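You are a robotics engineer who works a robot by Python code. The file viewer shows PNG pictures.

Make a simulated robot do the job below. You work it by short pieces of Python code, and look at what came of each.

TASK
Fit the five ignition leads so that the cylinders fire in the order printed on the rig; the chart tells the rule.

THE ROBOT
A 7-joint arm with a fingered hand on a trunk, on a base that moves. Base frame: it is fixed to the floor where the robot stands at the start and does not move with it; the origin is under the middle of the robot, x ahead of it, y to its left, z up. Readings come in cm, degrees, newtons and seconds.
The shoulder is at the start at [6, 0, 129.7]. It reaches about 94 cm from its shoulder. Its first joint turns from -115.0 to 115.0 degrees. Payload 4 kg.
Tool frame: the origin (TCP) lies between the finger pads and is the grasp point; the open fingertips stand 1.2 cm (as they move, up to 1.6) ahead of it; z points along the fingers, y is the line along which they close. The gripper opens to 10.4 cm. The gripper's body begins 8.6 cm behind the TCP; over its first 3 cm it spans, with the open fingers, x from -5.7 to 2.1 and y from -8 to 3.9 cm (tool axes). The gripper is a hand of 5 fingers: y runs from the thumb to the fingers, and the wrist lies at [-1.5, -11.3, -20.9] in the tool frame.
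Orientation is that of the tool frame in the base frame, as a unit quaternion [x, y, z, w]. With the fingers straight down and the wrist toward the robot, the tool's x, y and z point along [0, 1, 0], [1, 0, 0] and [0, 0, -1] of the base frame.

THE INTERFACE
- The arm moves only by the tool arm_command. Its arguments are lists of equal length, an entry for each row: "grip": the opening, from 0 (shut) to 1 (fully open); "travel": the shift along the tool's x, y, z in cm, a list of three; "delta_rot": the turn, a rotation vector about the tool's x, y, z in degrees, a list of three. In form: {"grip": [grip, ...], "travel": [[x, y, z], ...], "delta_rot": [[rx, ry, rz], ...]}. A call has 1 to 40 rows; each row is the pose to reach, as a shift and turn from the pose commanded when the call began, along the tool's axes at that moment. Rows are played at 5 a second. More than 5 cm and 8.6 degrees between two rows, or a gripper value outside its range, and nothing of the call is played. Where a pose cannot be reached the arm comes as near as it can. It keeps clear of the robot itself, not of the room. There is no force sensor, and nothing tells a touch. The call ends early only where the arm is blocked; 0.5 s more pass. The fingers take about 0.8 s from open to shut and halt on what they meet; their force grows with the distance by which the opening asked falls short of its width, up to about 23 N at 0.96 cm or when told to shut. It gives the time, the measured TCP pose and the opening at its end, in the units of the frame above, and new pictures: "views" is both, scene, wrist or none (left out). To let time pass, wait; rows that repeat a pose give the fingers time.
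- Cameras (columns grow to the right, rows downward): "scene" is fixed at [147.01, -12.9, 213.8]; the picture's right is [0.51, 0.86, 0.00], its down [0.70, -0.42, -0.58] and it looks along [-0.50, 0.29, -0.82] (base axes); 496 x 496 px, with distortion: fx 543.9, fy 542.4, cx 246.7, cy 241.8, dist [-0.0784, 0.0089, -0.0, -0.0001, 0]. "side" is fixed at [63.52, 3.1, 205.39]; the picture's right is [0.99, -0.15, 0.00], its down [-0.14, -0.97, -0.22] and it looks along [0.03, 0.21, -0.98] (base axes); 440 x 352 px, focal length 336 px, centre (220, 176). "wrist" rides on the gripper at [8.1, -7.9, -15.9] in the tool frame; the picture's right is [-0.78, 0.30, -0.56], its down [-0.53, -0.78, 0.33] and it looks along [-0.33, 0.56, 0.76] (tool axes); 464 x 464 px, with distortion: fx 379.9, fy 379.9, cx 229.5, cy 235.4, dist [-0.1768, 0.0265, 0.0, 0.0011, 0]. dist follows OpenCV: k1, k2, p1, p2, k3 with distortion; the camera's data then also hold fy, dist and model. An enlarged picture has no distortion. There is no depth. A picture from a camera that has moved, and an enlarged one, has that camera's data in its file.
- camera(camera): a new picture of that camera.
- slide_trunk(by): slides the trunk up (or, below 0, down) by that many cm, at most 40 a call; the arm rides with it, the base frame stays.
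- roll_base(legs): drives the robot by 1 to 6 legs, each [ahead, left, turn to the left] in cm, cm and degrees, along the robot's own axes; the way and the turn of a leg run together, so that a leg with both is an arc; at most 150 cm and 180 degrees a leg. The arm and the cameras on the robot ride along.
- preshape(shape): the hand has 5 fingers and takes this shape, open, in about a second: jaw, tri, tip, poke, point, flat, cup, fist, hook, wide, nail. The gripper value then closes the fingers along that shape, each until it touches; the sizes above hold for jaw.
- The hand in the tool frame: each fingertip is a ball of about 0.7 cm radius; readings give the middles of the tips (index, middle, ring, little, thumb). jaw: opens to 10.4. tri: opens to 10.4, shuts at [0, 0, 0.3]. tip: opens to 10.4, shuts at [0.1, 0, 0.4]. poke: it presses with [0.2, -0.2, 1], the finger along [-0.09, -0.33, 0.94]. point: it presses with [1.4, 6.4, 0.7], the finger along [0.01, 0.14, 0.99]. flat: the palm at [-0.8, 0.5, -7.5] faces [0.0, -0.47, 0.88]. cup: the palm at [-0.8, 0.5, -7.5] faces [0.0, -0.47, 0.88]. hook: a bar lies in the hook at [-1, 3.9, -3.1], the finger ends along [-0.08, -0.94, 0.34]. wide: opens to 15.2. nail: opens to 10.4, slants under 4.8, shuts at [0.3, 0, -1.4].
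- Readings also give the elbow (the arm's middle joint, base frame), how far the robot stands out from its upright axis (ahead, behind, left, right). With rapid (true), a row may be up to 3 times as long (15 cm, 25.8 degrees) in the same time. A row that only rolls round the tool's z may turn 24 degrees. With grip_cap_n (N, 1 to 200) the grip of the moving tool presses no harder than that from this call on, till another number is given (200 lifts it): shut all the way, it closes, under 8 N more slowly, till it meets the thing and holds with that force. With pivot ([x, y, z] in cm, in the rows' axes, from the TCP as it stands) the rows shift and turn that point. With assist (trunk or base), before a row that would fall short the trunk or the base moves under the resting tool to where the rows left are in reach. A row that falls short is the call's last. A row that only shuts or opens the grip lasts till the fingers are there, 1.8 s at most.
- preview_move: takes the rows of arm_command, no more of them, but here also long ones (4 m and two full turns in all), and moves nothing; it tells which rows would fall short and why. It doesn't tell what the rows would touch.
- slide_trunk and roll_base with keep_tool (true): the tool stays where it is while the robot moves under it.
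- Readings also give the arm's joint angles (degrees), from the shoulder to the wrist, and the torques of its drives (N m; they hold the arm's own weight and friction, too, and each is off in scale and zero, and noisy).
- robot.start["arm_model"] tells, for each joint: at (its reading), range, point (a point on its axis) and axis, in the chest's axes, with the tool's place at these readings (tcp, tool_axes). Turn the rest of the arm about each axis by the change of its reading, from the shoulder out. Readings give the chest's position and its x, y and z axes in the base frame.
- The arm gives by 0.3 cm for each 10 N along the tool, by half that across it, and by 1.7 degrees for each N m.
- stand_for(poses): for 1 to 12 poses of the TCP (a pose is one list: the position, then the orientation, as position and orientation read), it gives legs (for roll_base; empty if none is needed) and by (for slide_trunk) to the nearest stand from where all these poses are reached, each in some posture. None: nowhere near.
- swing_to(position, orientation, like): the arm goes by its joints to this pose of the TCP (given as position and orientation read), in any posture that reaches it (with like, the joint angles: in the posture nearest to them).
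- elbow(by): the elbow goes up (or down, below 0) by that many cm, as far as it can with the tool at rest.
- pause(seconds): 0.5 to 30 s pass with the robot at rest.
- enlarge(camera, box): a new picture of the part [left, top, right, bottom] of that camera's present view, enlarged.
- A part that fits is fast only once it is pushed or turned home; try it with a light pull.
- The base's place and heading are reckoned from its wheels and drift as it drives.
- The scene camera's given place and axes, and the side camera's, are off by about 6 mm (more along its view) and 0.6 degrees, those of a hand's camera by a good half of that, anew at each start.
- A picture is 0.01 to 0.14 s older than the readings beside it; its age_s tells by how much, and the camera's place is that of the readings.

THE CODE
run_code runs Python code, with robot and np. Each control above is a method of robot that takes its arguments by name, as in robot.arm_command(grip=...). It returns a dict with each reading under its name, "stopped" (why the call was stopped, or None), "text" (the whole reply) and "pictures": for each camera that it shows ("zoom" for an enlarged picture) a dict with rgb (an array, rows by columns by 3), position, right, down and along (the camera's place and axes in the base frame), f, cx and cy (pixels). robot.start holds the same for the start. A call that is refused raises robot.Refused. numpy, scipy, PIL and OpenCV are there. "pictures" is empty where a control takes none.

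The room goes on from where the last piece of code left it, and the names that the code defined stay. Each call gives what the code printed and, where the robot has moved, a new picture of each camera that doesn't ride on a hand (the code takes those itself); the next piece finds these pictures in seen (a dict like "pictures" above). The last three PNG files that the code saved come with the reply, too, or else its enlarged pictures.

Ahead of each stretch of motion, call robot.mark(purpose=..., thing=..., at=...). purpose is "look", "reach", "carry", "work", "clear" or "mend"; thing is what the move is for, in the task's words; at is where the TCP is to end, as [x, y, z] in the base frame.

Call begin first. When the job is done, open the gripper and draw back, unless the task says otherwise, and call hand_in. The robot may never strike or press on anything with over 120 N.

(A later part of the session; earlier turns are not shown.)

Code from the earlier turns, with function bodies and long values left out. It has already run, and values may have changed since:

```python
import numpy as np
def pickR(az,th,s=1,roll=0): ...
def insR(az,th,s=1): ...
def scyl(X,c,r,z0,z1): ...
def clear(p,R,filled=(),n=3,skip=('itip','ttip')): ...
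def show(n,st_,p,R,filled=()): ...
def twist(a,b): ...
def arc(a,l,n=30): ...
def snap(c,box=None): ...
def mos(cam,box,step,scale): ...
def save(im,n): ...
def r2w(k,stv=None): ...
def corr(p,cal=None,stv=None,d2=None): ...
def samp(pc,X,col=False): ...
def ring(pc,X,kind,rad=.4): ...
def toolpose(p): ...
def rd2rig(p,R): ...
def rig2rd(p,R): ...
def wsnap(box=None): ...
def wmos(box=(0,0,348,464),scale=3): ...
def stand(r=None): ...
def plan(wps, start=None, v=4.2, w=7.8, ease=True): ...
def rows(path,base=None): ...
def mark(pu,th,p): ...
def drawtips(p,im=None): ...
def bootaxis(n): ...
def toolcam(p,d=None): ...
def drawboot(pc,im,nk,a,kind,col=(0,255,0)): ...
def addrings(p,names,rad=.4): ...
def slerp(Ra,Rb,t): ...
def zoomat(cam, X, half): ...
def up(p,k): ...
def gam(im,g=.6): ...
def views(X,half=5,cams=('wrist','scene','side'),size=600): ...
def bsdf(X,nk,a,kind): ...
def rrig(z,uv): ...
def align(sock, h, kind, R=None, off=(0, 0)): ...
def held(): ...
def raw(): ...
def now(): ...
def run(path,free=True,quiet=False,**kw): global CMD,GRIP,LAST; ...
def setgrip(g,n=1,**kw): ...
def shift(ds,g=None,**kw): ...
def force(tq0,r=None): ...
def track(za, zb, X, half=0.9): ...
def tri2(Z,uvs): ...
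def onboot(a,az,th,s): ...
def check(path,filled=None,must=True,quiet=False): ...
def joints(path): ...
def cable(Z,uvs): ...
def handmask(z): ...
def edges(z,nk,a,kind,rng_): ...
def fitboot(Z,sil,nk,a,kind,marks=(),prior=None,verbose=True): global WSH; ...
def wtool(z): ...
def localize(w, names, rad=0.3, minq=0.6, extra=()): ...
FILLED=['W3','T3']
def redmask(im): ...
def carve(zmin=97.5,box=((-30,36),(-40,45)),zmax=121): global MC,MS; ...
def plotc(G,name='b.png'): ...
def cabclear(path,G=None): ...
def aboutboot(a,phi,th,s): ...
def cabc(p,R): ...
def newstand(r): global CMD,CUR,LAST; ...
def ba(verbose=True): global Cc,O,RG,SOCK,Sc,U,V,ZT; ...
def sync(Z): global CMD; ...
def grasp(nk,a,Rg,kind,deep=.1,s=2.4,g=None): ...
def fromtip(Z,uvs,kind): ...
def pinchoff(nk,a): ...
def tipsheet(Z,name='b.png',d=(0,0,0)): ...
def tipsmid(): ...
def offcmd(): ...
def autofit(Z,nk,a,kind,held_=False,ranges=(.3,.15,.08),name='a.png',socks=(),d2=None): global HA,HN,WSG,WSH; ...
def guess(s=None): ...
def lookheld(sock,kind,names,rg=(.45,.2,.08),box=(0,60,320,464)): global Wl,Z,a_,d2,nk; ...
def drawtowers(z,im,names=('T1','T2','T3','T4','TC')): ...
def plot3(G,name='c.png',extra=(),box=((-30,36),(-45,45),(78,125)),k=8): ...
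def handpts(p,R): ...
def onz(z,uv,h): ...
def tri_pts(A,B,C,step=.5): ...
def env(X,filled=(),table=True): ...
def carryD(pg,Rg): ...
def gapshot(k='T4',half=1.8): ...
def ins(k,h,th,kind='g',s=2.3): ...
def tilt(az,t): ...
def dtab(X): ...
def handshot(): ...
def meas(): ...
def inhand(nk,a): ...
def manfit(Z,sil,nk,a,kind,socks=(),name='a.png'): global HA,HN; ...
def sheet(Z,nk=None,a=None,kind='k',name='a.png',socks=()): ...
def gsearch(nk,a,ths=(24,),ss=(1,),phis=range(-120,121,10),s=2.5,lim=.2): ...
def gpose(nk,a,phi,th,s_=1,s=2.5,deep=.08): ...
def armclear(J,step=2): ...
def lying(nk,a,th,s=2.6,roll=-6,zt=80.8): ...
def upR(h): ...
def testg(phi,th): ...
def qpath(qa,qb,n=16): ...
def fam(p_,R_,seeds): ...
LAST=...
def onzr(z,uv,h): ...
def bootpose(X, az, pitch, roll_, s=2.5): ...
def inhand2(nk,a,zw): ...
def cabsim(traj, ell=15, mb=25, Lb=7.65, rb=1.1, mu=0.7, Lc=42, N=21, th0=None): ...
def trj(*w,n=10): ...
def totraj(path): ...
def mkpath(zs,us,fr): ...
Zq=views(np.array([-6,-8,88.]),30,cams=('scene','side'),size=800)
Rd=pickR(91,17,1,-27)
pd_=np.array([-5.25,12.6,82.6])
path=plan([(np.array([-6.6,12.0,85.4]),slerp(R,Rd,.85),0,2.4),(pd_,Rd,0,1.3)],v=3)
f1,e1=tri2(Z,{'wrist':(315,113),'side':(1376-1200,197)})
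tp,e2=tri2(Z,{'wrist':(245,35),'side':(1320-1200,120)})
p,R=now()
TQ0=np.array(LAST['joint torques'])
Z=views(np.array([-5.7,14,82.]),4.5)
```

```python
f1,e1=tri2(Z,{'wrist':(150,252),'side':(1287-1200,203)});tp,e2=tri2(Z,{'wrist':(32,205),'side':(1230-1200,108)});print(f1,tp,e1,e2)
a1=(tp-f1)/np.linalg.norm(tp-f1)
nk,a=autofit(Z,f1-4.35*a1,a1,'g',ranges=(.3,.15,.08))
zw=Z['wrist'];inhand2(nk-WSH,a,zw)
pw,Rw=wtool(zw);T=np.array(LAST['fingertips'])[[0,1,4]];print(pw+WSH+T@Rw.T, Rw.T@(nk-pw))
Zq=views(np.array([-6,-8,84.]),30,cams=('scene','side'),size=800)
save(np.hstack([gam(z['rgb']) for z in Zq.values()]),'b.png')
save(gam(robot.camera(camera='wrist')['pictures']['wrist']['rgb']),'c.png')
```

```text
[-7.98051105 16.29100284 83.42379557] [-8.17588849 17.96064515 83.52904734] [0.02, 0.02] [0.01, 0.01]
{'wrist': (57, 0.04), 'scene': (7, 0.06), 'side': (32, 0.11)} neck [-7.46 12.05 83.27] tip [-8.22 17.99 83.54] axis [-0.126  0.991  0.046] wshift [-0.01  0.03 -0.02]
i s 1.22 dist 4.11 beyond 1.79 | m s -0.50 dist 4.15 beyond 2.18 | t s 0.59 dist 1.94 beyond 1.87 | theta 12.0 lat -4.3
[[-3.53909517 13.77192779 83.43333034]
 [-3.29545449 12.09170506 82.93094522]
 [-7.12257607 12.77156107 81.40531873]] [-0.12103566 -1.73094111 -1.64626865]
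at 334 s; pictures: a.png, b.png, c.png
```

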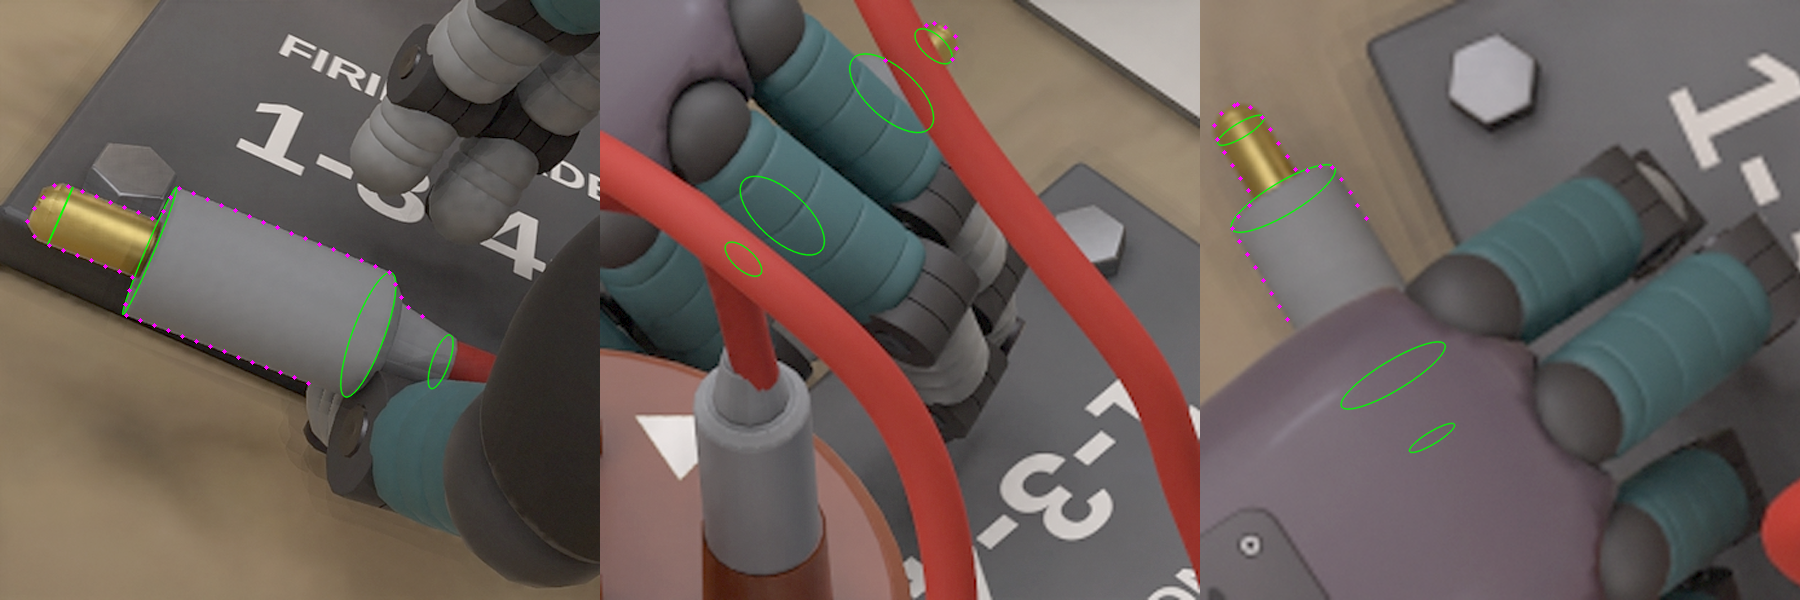

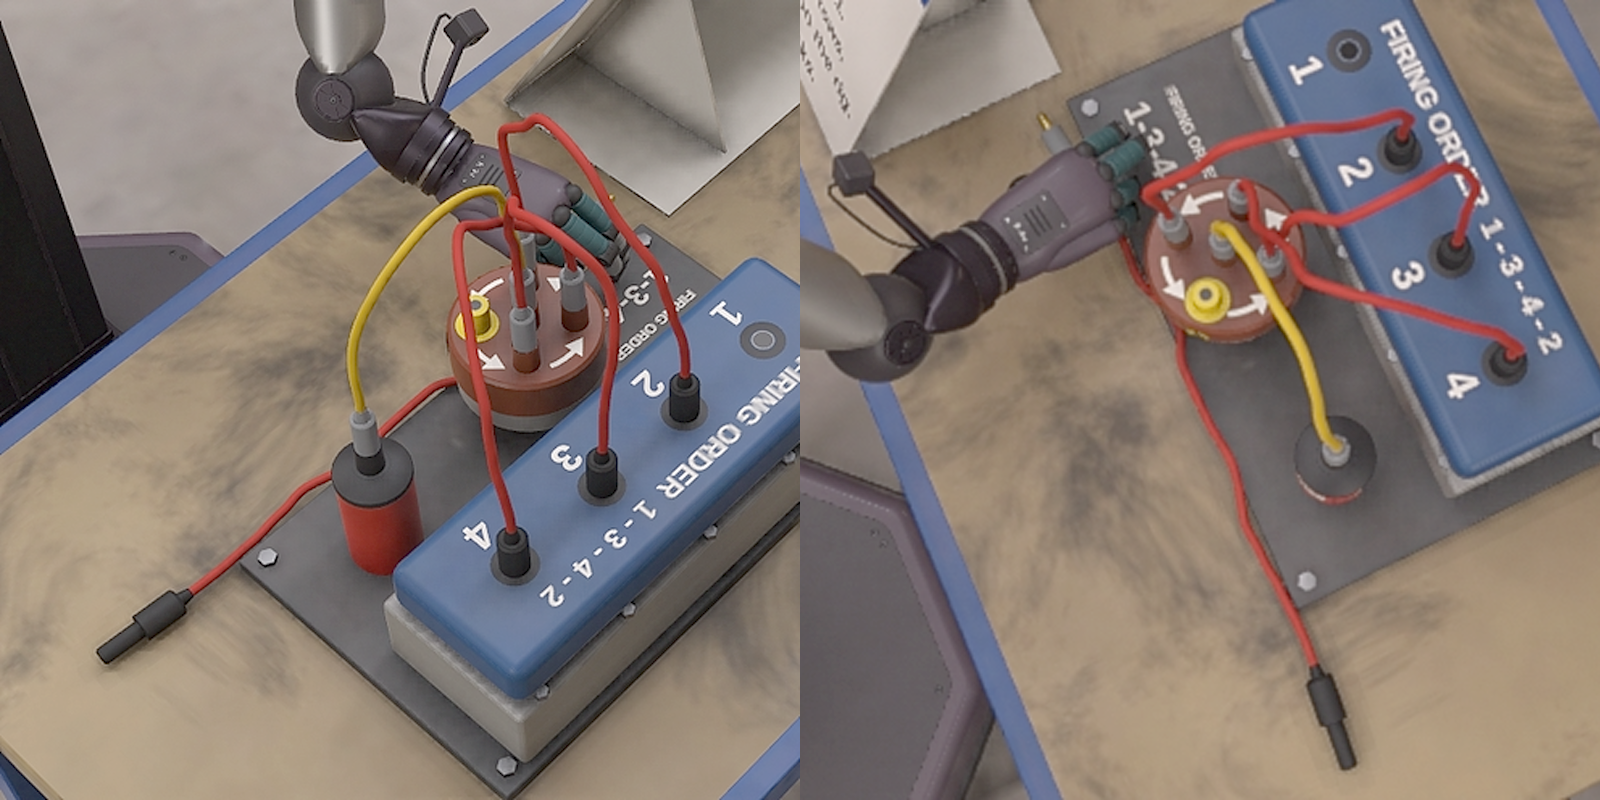

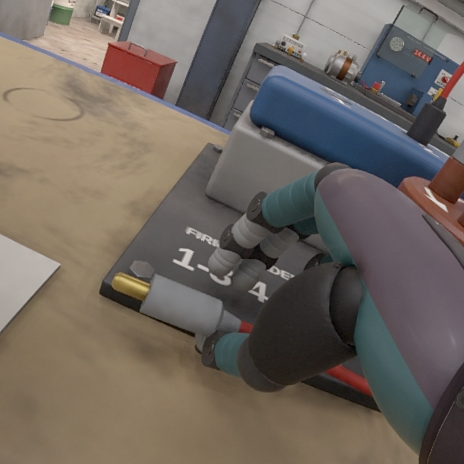

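```python
TT=np.array([0,-2.25,.28]);res=[]
for ut in (12.6,13.2):
 for roll in (-16,-12,-8,-4):
  for th in (2,6,10,14):
   for az in (85,92,100,108):
    R_=pickR(az,th,1,roll);p_=np.array([-6.2,ut,82.0])-R_@TT
    c=[x for x in clear(p_,R_,FILLED,8,skip=()) if x[1] not in('table','plate')]
    res.append((c[0][0],ut,roll,th,az,c[:2]))
for roll in (-16,-12,-8,-4):
  for ut in (12.6,13.2):
    for r in sorted([r for r in res if r[2]==roll and r[1]==ut],reverse=True)[:2]:print(r)
```

```text
(1.9, 12.6, -16, 2, 108, [(1.9, 'dist', 'lM'), (3.7, 'T2', 'lM')])
(1.8, 12.6, -16, 2, 100, [(1.8, 'dist', 'lM'), (2.3, 'chart', 'cam')])
(2.5, 13.2, -16, 2, 108, [(2.5, 'dist', 'lM'), (3.5, 'chart', 'cam')])
(1.9, 13.2, -16, 6, 108, [(1.9, 'dist', 'lM'), (3.6, 'T2', 'p1')])
(1.9, 12.6, -12, 2, 108, [(1.9, 'dist', 'lM'), (3.4, 'chart', 'cam')])
(1.7, 12.6, -12, 2, 100, [(1.7, 'chart', 'cam'), (1.7, 'dist', 'lM')])
(2.5, 13.2, -12, 2, 108, [(2.5, 'dist', 'lM'), (2.9, 'chart', 'cam')])
(1.9, 13.2, -12, 6, 108, [(1.9, 'dist', 'lM'), (3.5, 'T2', 'p1')])
(1.9, 12.6, -8, 2, 108, [(1.9, 'dist', 'lM'), (2.7, 'chart', 'cam')])
(1.4, 12.6, -8, 6, 108, [(1.4, 'dist', 'lM'), (2.8, 'T2', 'p1')])
(2.2, 13.2, -8, 2, 108, [(2.2, 'chart', 'cam'), (2.5, 'dist', 'lM')])
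(1.9, 13.2, -8, 6, 108, [(1.9, 'dist', 'lM'), (3.2, 'chart', 'cam')])
(2.0, 12.6, -4, 2, 108, [(2.0, 'dist', 'lM'), (2.1, 'chart', 'cam')])
(1.4, 12.6, -4, 6, 108, [(1.4, 'dist', 'lM'), (2.9, 'T2', 'p1')])
(2.0, 13.2, -4, 6, 108, [(2.0, 'dist', 'p1'), (2.5, 'chart', 'cam')])
(1.5, 13.2, -4, 2, 108, [(1.5, 'chart', 'cam'), (2.6, 'dist', 'lM')])
at 334 s; pictures: none, as the robot has not moved
```

```python
p,R=now();t0=p+R@TT;print(t0)
R_=pickR(101,5,1,-7);t1=np.array([-6.2,12.65,82.1])
path=[]
for f,ft,fz in ((.1,.1,.55),(.35,.5,1),(.6,.85,1),(.85,1,1),(1,1,1)):
    Ri=slerp(R,R_,f);tt_=t0+(t1-t0)*[ft,ft,fz];path.append((tt_-Ri@TT,Ri,.23))
print([[x for x in clear(a_,b_,FILLED,8,skip=()) if x[1] not in('table','plate')][:2] for a_,b_,_ in path])
mark('mend','ignition lead 1, grey boot onto the plate',path[-1][0])
check(path);run(path);print(force(TQ0))
Z=views(np.array([-5.7,14.5,82.]),4.5)
save(np.hstack([gam(z['rgb']) for z in Z.values()]),'a.png')
```

```text
[-7.12920568 12.67502406 81.36783607]
[[(1.5, 'dist', 'lP'), (2.8, 'T2', 'lM')], [(1.0, 'dist', 'lM'), (2.4, 'T2', 'lM')], [(0.8, 'dist', 'lM'), (2.4, 'T2', 'lM')], [(1.0, 'dist', 'lM'), (2.6, 'chart', 'cam')], [(1.2, 'dist', 'lM'), (2.0, 'chart', 'cam')]]
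5 rows; clearance [(0.8, 'dist', 'lM', 2), (1.0, 'dist', 'lM', 1)] | every row is in reach
t 335.8 at [-4.14 13.15 82.55] err [-0.1  0.1 -0.1] [ 0.19 -0.05  0.01] w 2.6 tips [0.94, 1.88, 0.4] [-0.08, -2.16, 0.3] q [-46, 88, -36, 82, -17, -31, 66] tq [-0.75, -21.45, -4.8, -1.47, 0.33, -0.46, 0.1]
[-6.7 -2.4  7.6]
at 336 s; pictures: scene, side, a.png
```

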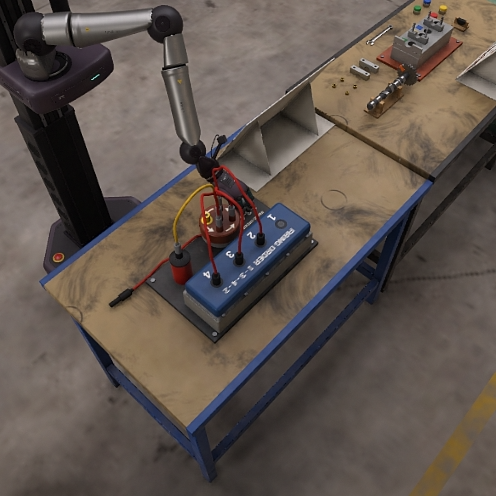

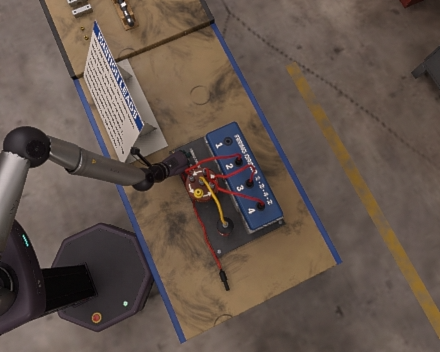

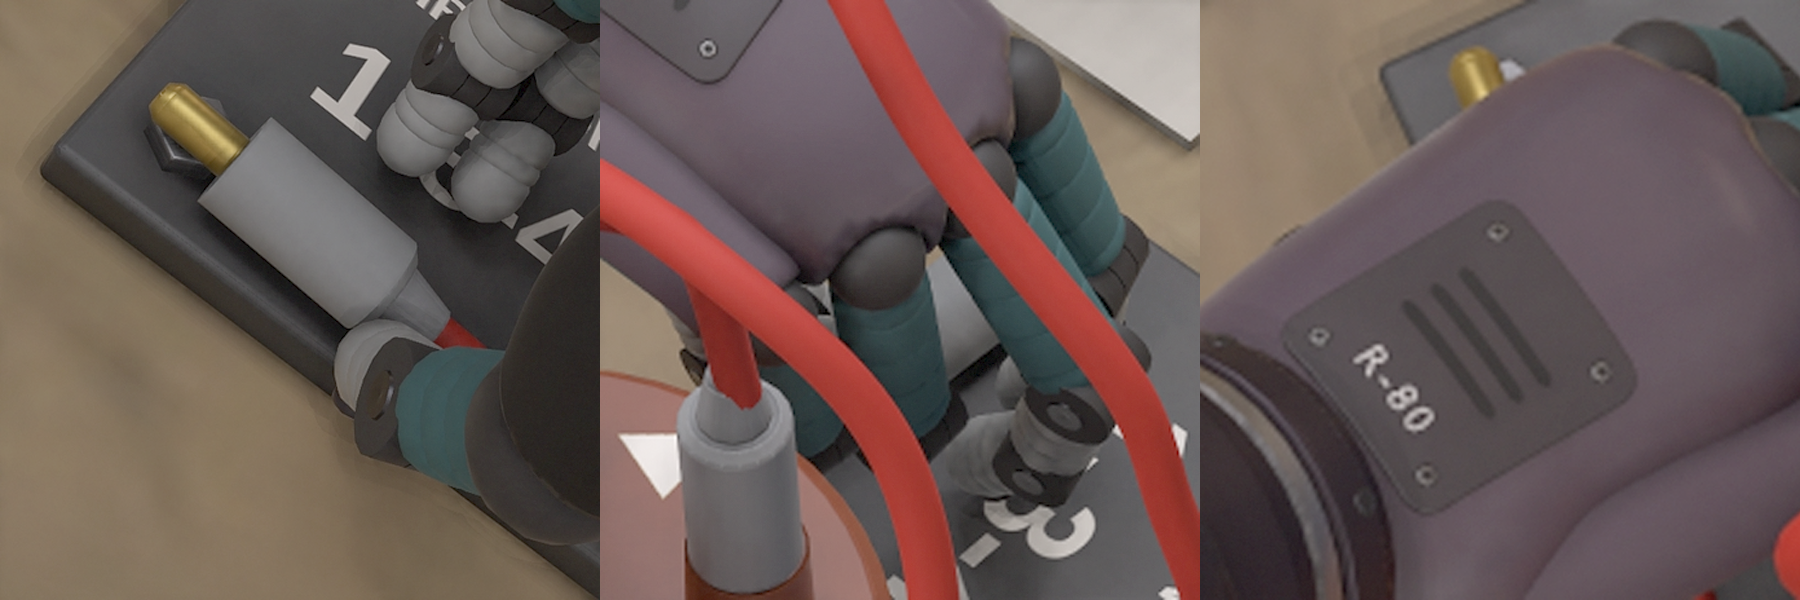

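```python
zw=Z['wrist']
tp,e2=tri2(Z,{'wrist':(157,91),'side':(1466-1200,50)});print(tp,e2)
n1=onz(zw,(444,331),82.1);print(n1,np.linalg.norm(tp-n1))
a1=(tp-n1)/np.linalg.norm(tp-n1)
nk,a=autofit(Z,tp-6*a1,a1,'g',ranges=(.25,.12,.08))
inhand2(nk-WSH,a,zw)
pw,Rw=wtool(zw);T=np.array(LAST['fingertips'])[[0,1,4]];print(pw+WSH+T@Rw.T, pw-rd2rig(*raw())[0])
print('edge',[onz(zw,uv,81.2).round(2) for uv in ((70,150),(300,335))],'foot',[onz(zw,uv,80.0).round(2) for uv in ((45,178),(325,395))])
```

```text
[-4.58834444 18.30434172 81.96079896] [0.03, 0.03]
[-4.89231065 12.17000505 82.1       ] 6.143440299327303
{'wrist': (50, 0.15), 'side': (7, 0.39)} neck [-4.76 12.26 81.79] tip [-4.62 18.26 81.94] axis [0.024 0.999 0.025] wshift [-0.01 -0.06 -0.  ]
i s 2.26 dist 2.37 beyond -0.31 | m s 0.53 dist 2.69 beyond -0.13 | t s 0.39 dist 1.41 beyond -0.32 | theta 5.2 lat 12.4
[[-2.41917469 14.44939698 82.43639702]
 [-2.10083714 12.71733273 82.25332697]
 [-6.1604712  12.67919184 81.94540397]] [ 0.04300832  0.04883238 -0.03701076]
edge [array([-5.94, 18.78, 81.2 ]), array([-6.06, 14.04, 81.2 ])] foot [array([-5.97, 18.85, 80.  ]), array([-6.03, 12.86, 80.  ])]
at 336 s; pictures: a.png
```

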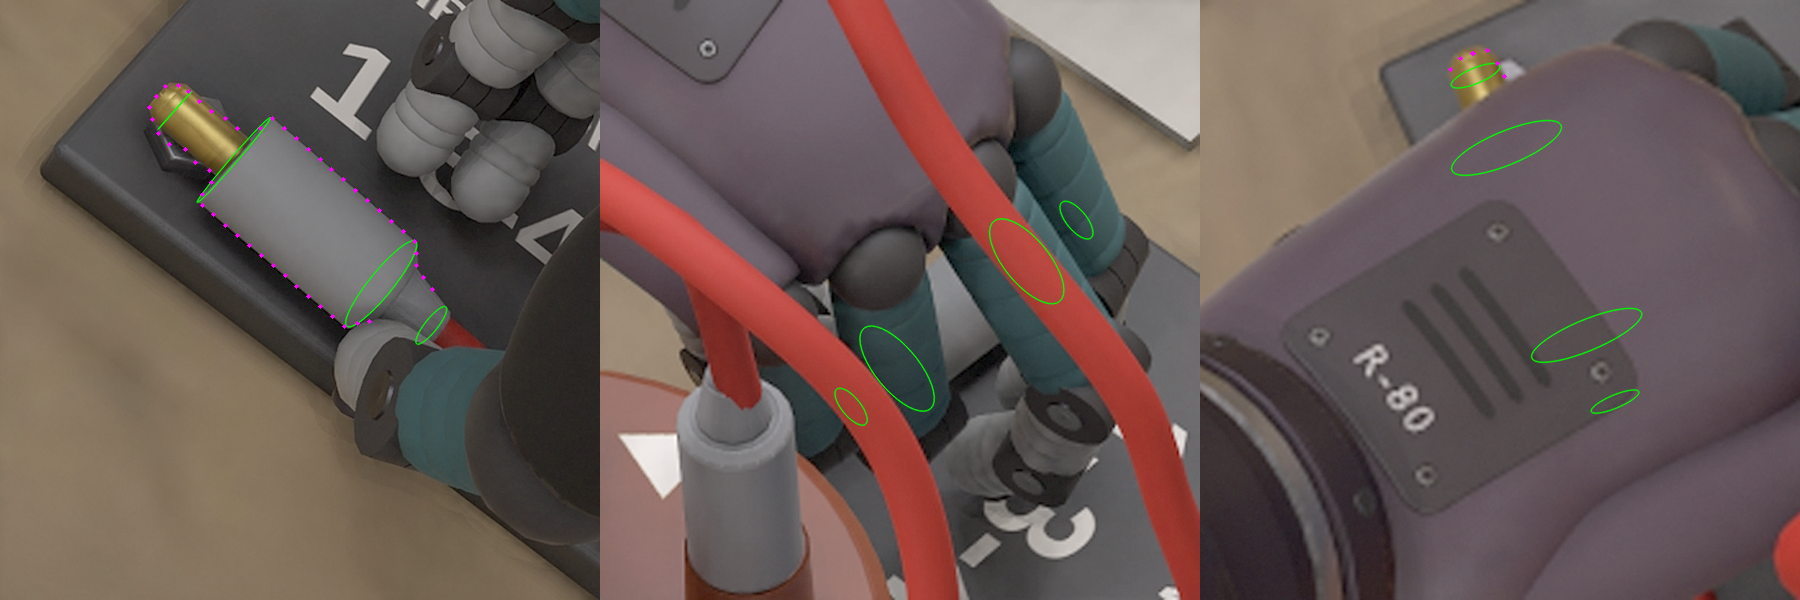

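```python
p,R=now();e=rd2rig(*raw())[0]-p;print(e)
Rf=pickR(90,22,1,-24);kap=.24
cpt=np.array([-.05,.08,(kap+.375*-.05)/.927])
Xf=np.array([-5.45,14.85,82.05]);X0=np.array([-4.8,14.85,82.15])
pf=Xf-Rf@cpt-np.array([0,.08,.05])
p1_=X0-Rf@cpt
path=[(p+[-.55,.3,.1],slerp(R,Rf,.12),.27),(p*.5+p1_*.5+[-.3,.3,.15],slerp(R,Rf,.36),.28),(p1_+[0,-.2,.15],slerp(R,Rf,.6),.28),(p1_+[0,0,.1],slerp(R,Rf,.83),.27),(p1_*.6+pf*.4,Rf,.25),(pf,Rf,.225)]
T3_=np.array([[.93,1.88,.4],[-.85,1.85,.42],[0,-2.25,.28]])
for a_,b_,g in path:
    T_=T3_+np.array([[0,1,0],[0,1,0],[0,-1,0]])*(g-.23)*5.2
    print((a_+T_@b_.T).round(2).tolist(),[x for x in clear(a_,b_,FILLED,8,skip=()) if x[1] not in('table','plate')][:2])
mark('mend','ignition lead 1, grip the grey boot at the right depth',pf)
check(path)
```

```text
[-0.07125982  0.06986192 -0.0675683 ]
[[-2.71, 14.7, 82.77], [-2.4, 12.96, 82.54], [-6.97, 13.0, 82.05]] [(1.5, 'dist', 'lM'), (2.6, 'chart', 'cam')]
[[-2.84, 15.51, 82.91], [-2.55, 13.78, 82.57], [-7.18, 13.97, 81.78]] [(2.0, 'dist', 'lM'), (3.0, 'chart', 'cam')]
[[-2.98, 15.79, 82.99], [-2.72, 14.09, 82.53], [-7.28, 14.47, 81.47]] [(2.2, 'dist', 'lM'), (3.7, 'T2', 'lM')]
[[-3.04, 15.9, 83.12], [-2.78, 14.23, 82.56], [-7.17, 14.81, 81.29]] [(2.3, 'dist', 'lM'), (3.7, 'T2', 'lM')]
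[[-3.41, 15.79, 83.06], [-3.16, 14.14, 82.42], [-7.28, 14.88, 81.08]] [(2.4, 'dist', 'lM'), (3.8, 'T2', 'lM')]
[[-3.92, 15.74, 82.92], [-3.67, 14.1, 82.28], [-7.55, 14.83, 81.04]] [(2.7, 'dist', 'lM'), (4.0, 'T2', 'lM')]
6 rows; clearance [(1.5, 'dist', 'lM', 0), (1.6, 'table', 'tIP', 5)] | every row is in reach
at 336 s; pictures: scene, side
```

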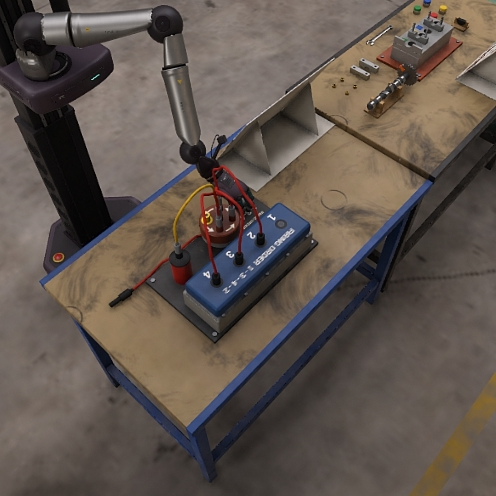

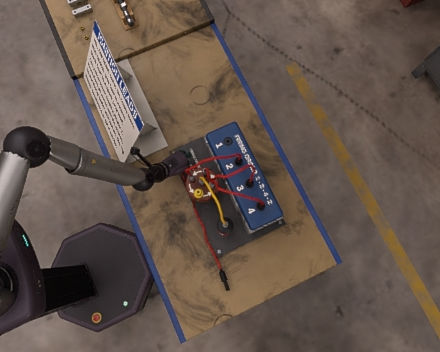

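```python
run(path)
Z=views(np.array([-5.3,15.3,82.]),4.5)
save(np.hstack([gam(z['rgb']) for z in Z.values()]),'a.png')
```

```text
t 337.7 at [-5.66 14.71 82.36] err [-0.04 -0.02  0.18] [-0.01 -0.13 -0.08] w 2.55 tips [0.9, 2.0, 0.43] [0.02, -1.85, 0.34] q [-51, 99, -35, 86, 16, -54, 61] tq [-2.31, -18.48, -4.11, 1.32, 0.3, -0.72, 0.0]
at 338 s; pictures: scene, side, a.png
```

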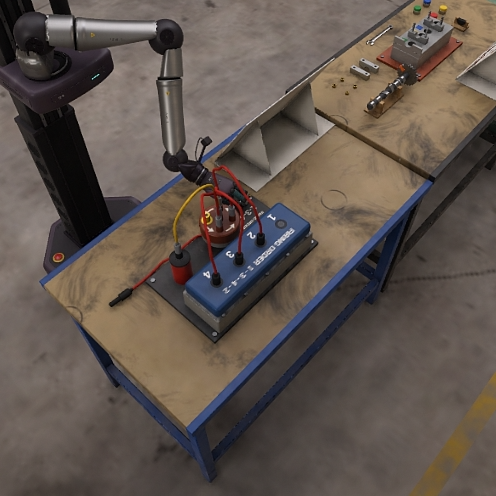

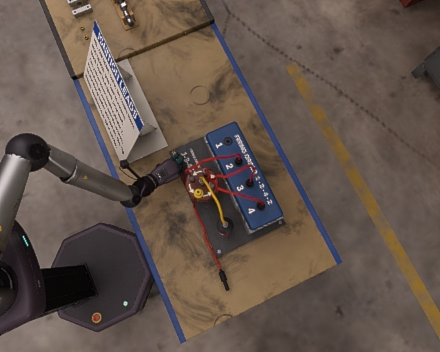

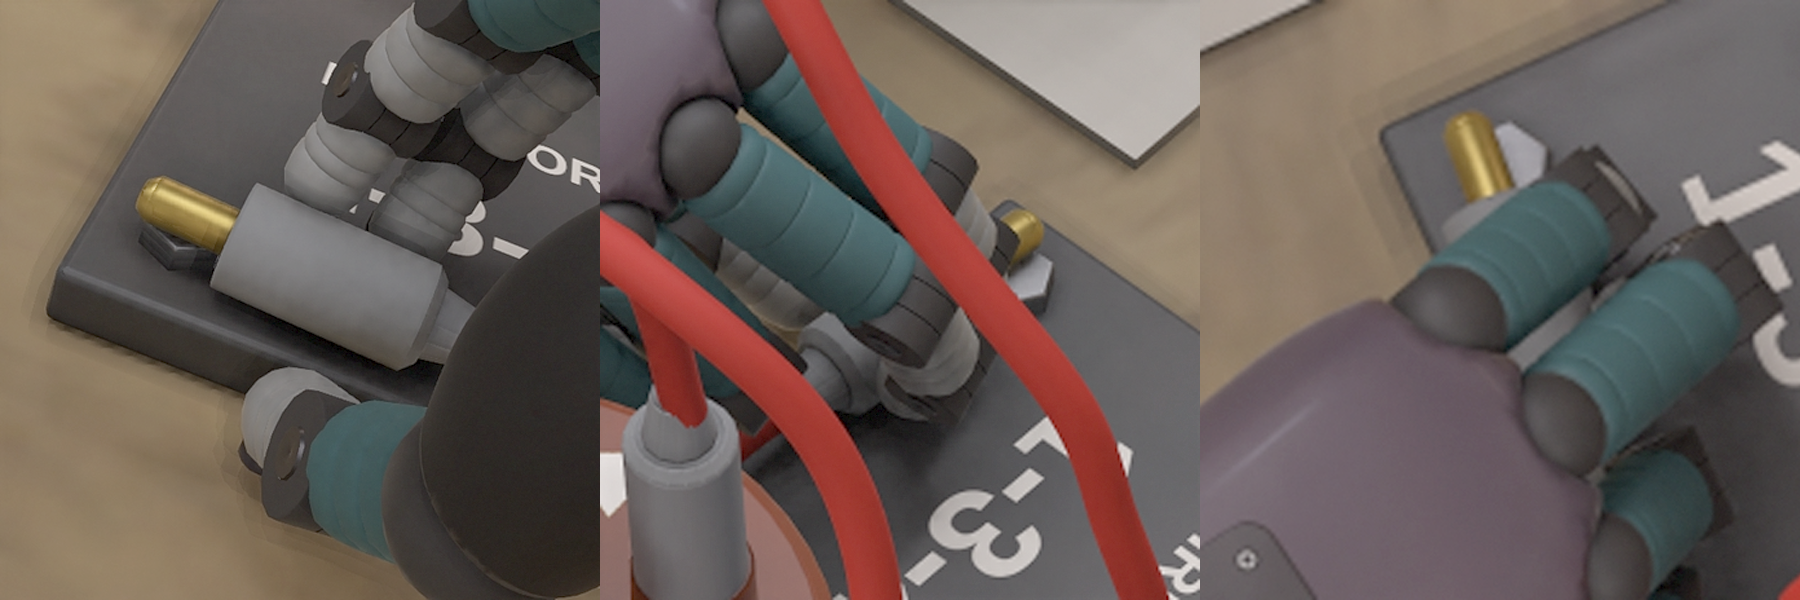

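```python
zw=Z['wrist']
tp,e2=tri2(Z,{'wrist':(141,190),'side':(1462-1200,114),'scene':(1034-600,216)});r1,e1=tri2(Z,{'wrist':(428,320),'scene':(843-600,368)});print(tp,r1,e1,e2)
a1=(tp-r1)/np.linalg.norm(tp-r1)
nk,a=autofit(Z,tp-6*a1,a1,'g',ranges=(.2,.12,.08))
inhand2(nk-WSH,a,zw)
pw,Rw=wtool(zw);T=np.array(LAST['fingertips'])[[0,1,4]];print(pw+WSH+T@Rw.T, Rw.T@(nk+2.55*a-WSH-pw))
```

```text
[-4.67208233 18.23778573 82.15007678] [-4.88168298 13.39450211 82.09812768] [0.14, 0.14] [0.02, 0.02, 0.01]
{'wrist': (57, 0.06), 'scene': (18, 0.11), 'side': (13, 0.15)} neck [-5.04 12.3  82.04] tip [-4.67 18.28 82.04] axis [ 0.061  0.998 -0.   ] wshift [-0.01 -0.   -0.03]
i s 3.47 dist 1.49 beyond -0.52 | m s 1.82 dist 1.41 beyond 0.11 | t s 2.42 dist 2.41 beyond -0.25 | theta 23.4 lat 3.1
[[-3.76507643 15.69150489 83.0847822 ]
 [-3.60143676 14.02935559 82.51831795]
 [-7.17941476 14.8467706  81.28652813]] [-0.07617177  0.55507818  0.57008992]
at 338 s; pictures: a.png
```

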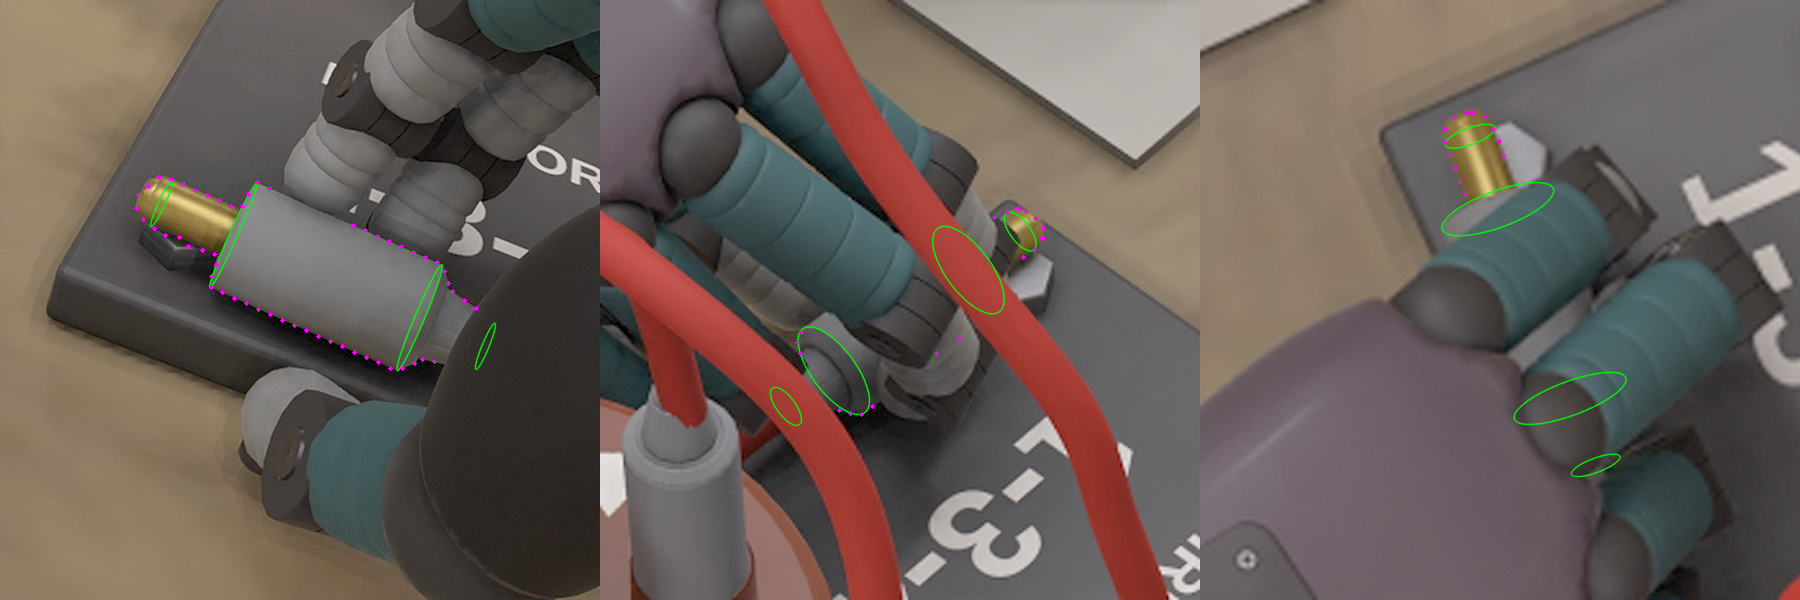

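```python
p,R=now()
run([(p+[-.2,.05,-.18],R,.16)],free=False)
Z=views(np.array([-5.3,15.3,82.]),4.5)
zw=Z['wrist']
save(np.hstack([gam(z['rgb']) for z in Z.values()]),'b.png')
nk,a=autofit(Z,nk+[-.35,0,0],a,'g',ranges=(.35,.2,.12,.08))
inhand2(nk-WSH,a,zw)
pw,Rw=wtool(zw);T=np.array(LAST['fingertips'])[[0,1,4]];print(T,pw+WSH+T@Rw.T, Rw.T@(nk+2.55*a-WSH-pw))
```

```text
t 338.8 at [-5.84 14.76 82.26] err [-0.01 -0.01  0.2 ] [ 0.04 -0.1   0.05] w 2.07 tips [0.79, 1.63, 0.26] [0.09, -1.0, 0.09] q [-51, 99, -35, 86, 16, -54, 61] tq [-1.64, -15.95, -3.44, 1.36, -0.26, -0.21, 0.0]
{'wrist': (41, 0.08), 'scene': (12, 0.08), 'side': (14, 0.14)} neck [-5.45 12.33 81.99] tip [-5.17 18.32 81.95] axis [ 0.047  0.999 -0.007] wshift [-0.03  0.05 -0.03]
i s 3.34 dist 1.31 beyond -0.47 | m s 1.72 dist 1.31 beyond 0.25 | t s 2.53 dist 1.42 beyond -0.35 | theta 23.5 lat 2.3
[[ 0.79  1.63  0.26]
 [-0.99  1.62  0.28]
 [ 0.09 -1.    0.09]] [[-4.37242818 15.63129361 82.90419207]
 [-4.10061759 13.98896628 82.27349409]
 [-6.7294701  14.91837633 81.73290973]] [-0.08053608  0.37294418  0.39796513]
at 339 s; pictures: scene, side, b.png, a.png
```

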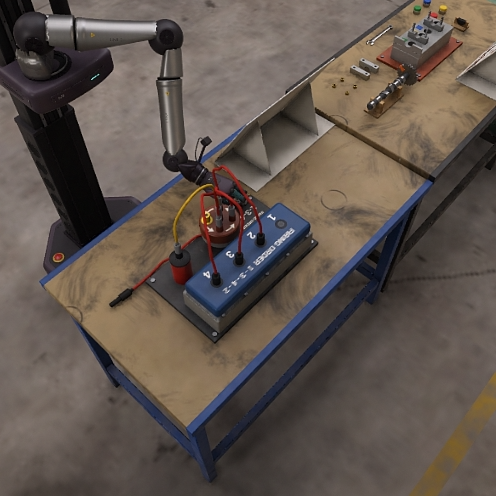

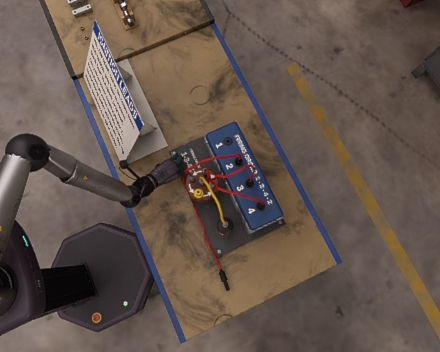

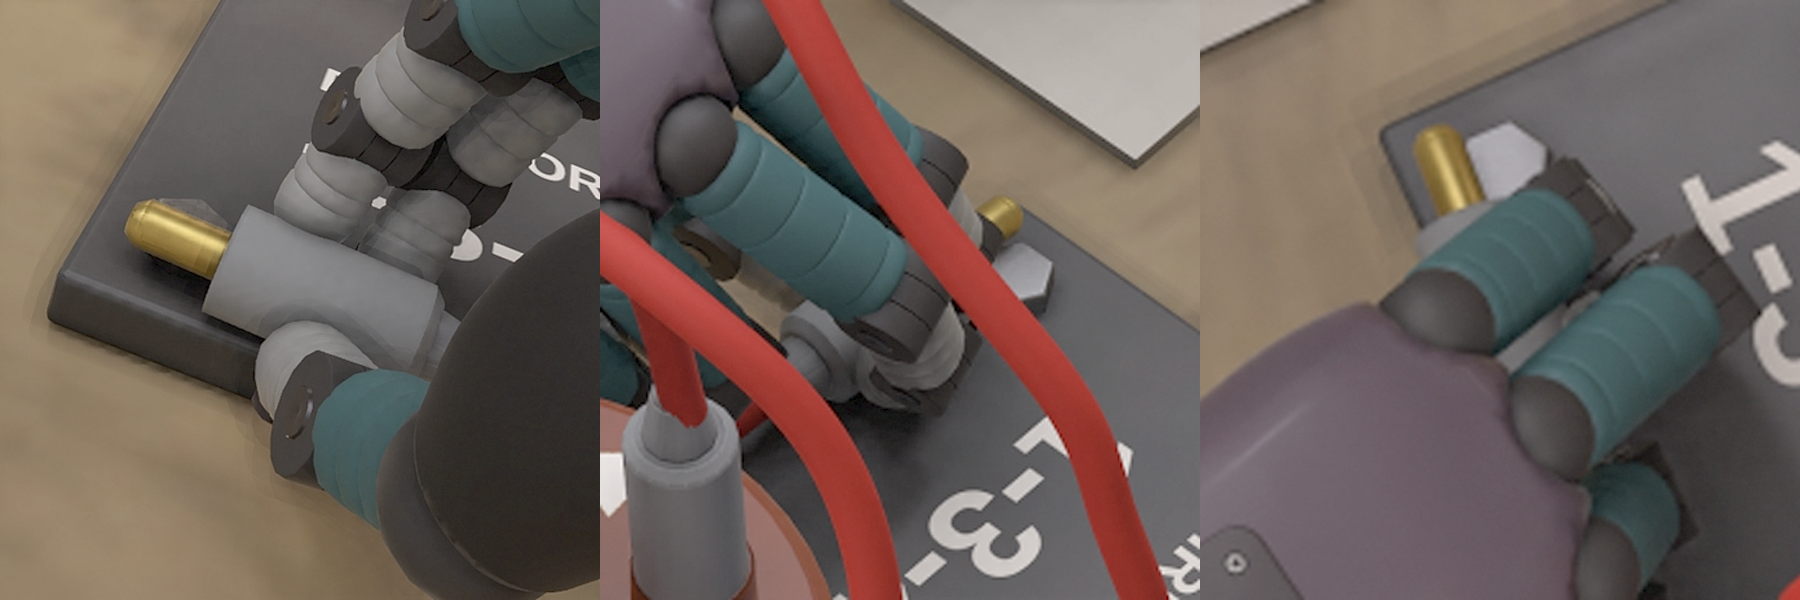

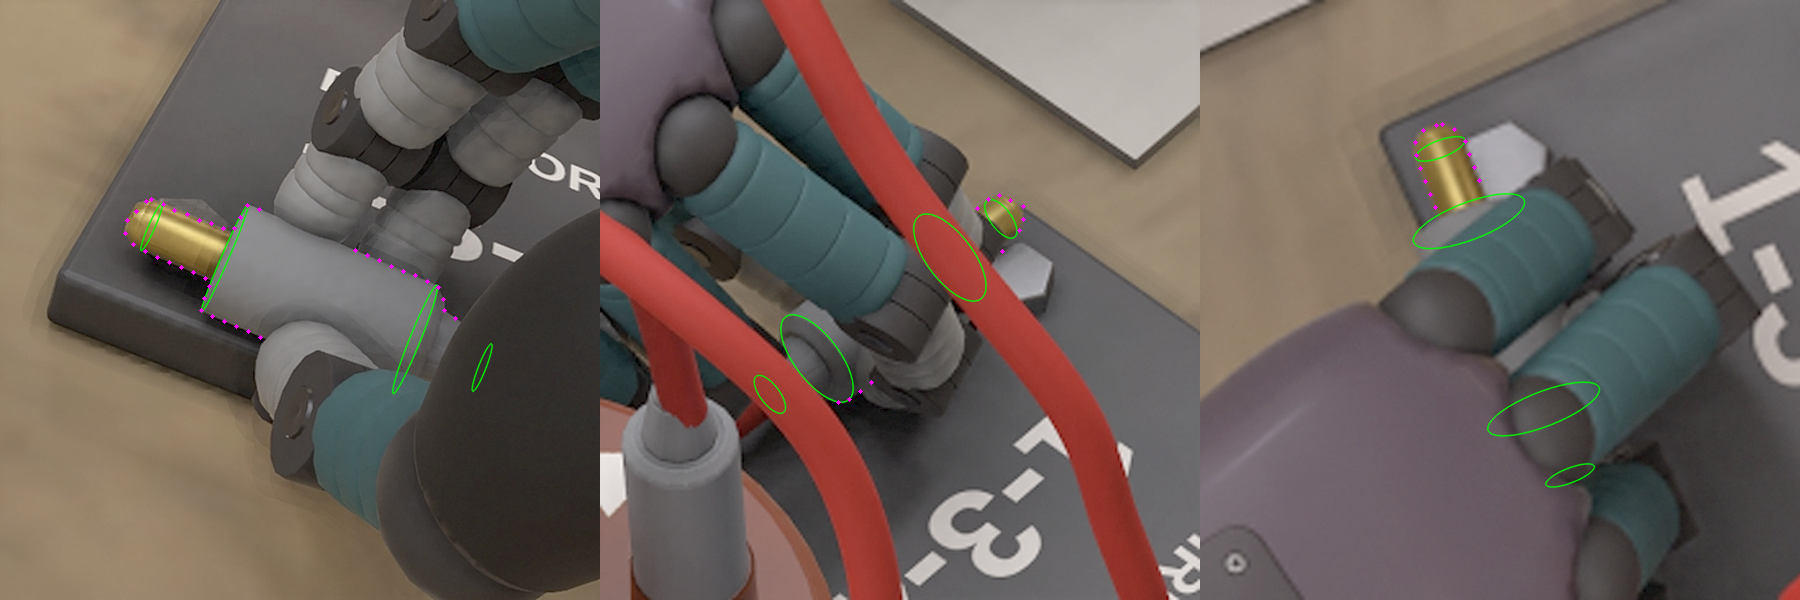

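```python
p,R=now()
run([(p,R,.21),(p+[-.06,0,-.36],R,.21),(p+[-.06,0,-.36],R,0)],free=False)
h0=handshot()
Z=views(np.array([-5.4,15.3,82.]),4.5)
zw=Z['wrist']
nk,a=autofit(Z,nk+[-.1,0,0],a,'g',held_=True,ranges=(.35,.2,.12,.08))
inhand2(nk-WSH,a,zw)
pw,Rw=wtool(zw);T=np.array(LAST['fingertips'])[[0,1,4]];print(T,pw+WSH+T@Rw.T, Rw.T@(nk+2.55*a-WSH-pw))
h1=handshot();save(np.hstack([h0,h1]),'b.png')
```

```text
t 340.3 at [-5.78 14.78 81.92] err [0.11 0.   0.22] [ 0.04 -0.21 -0.13] w 1.79 tips [0.99, 1.7, 0.47] [0.06, -0.92, 0.08] q [-52, 100, -35, 84, 17, -54, 62] tq [-2.0, -15.17, -3.46, 1.21, -0.25, 0.16, -0.13]
{'wrist': (40, 0.08), 'scene': (9, 0.07), 'side': (15, 0.16)} neck [-5.35 12.33 81.94] tip [-5.15 18.33 81.95] axis [0.034 0.999 0.003] wshift [ 0. -0.  0.]
pinch s 2.58 off [ 0.02  0.08 -0.06] axis in tool [0.923 0.029 0.384] tipline 0.051
i s 3.60 dist 1.23 beyond -0.08 | m s 1.69 dist 1.30 beyond 0.51 | t s 2.51 dist 1.37 beyond -0.08 | theta 22.6 lat 1.7
[[ 0.99  1.7   0.47]
 [-0.99  1.62  0.28]
 [ 0.06 -0.92  0.08]] [[-4.14448265 15.88812759 82.5196064 ]
 [-3.99052621 13.98105701 81.96980715]
 [-6.54164192 14.8871609  81.45513793]] [0.02659524 0.44712043 0.15386145]
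at 340 s; pictures: scene, side, a.png, b.png
```

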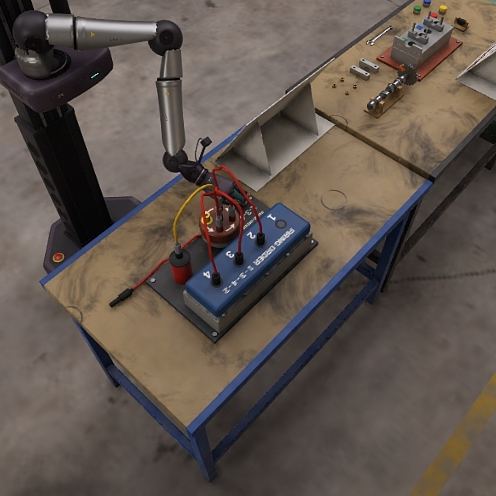

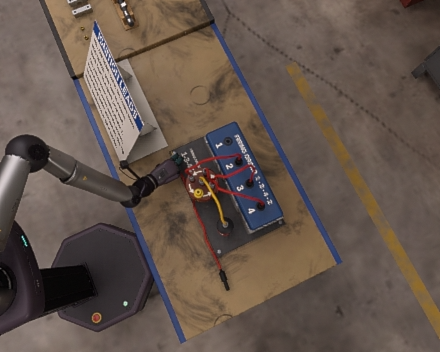

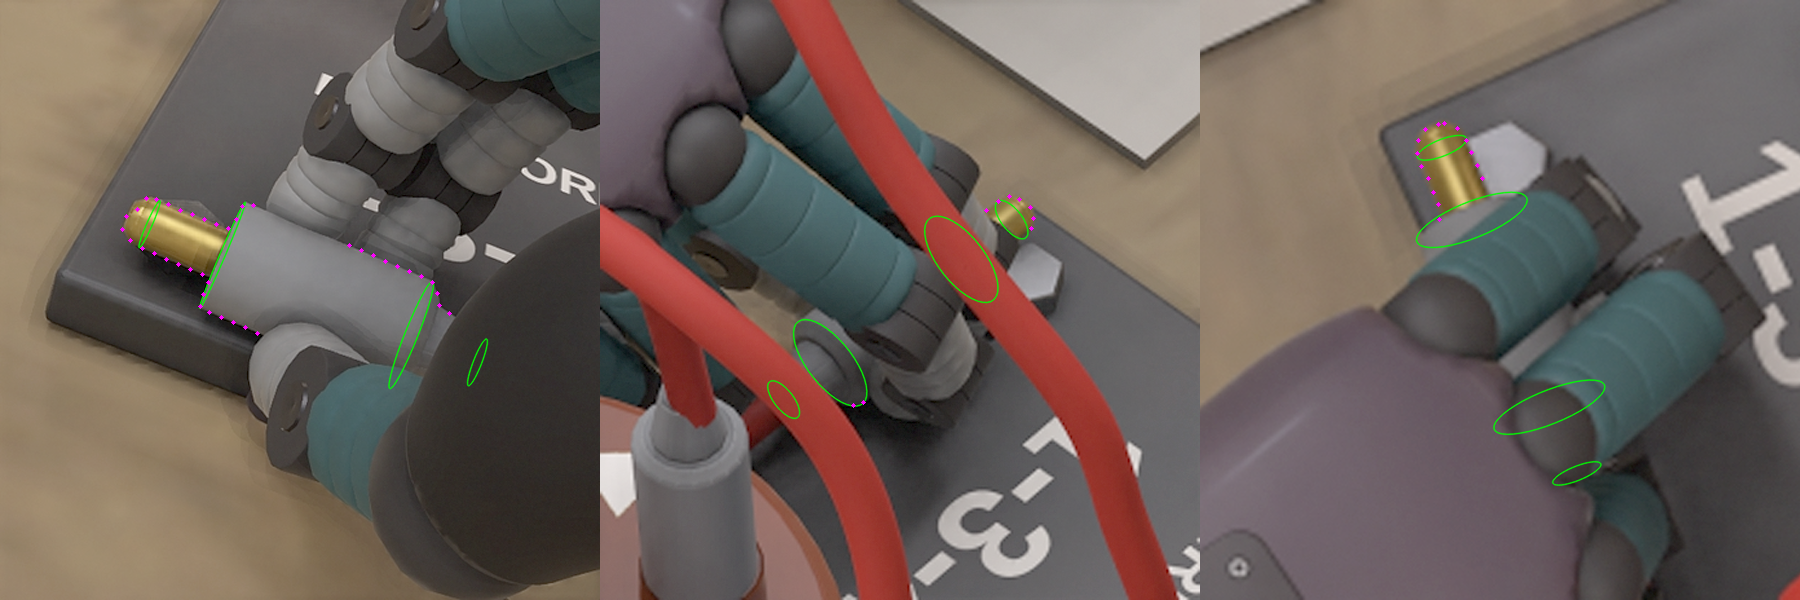

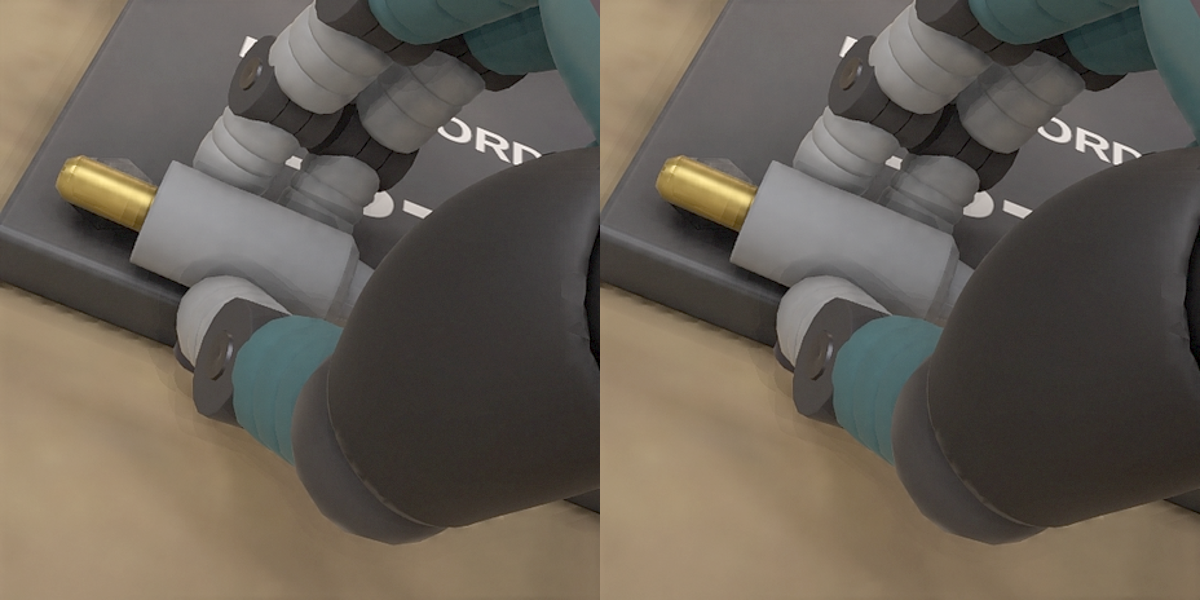

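```python
p,R=now()
pe,Re=align('T1',1.0,'g',insR(18,23,1))
wA=[(p+[-.8,-.1,2.2],slerp(R,Re,.03),0,1.6),(np.array([-9.6,11.5,89.5]),slerp(R,Re,.25),0)]
wB=[(np.array([-11.5,5.5,98.]),slerp(R,Re,.72),0),(np.array([-8,-2,100.]),Re,0),(pe+[-1.4,-.4,.8],Re,0,2),(pe,Re,0,1.3)]
full=plan(wA+wB,v=3.3)
check(full+[(pe+[0,0,-2],Re,0),(pe+[0,0,-3.8],Re,0)])
path=plan(wA,v=3.3)
mark('carry','ignition lead 1, grey boot to tower 1',pe)
check(path);run(path)
h3=handshot();save(np.hstack([h1,h3]),'b.png')
```

```text
24 rows; clearance [(1.0, 'T1', 'iDIP', 23), (1.8, 'table', 'tIP', 0)] | every row is in reach
7 rows; clearance [(1.7, 'table', 'tIP', 0), (3.0, 'table', 'tIP', 1)] | every row is in reach
t 342.3 at [-9.68 11.49 89.37] err [-0.08 -0.01 -0.13] [ 0.09 -0.1  -0.12] w 1.61 tips [0.88, 1.64, 0.39] [0.13, -0.9, 0.07] q [-61, 100, -45, 103, 17, -73, 50] tq [-1.97, -16.52, -6.37, 3.11, 0.98, -0.81, 0.03]
at 342 s; pictures: scene, side, b.png
```

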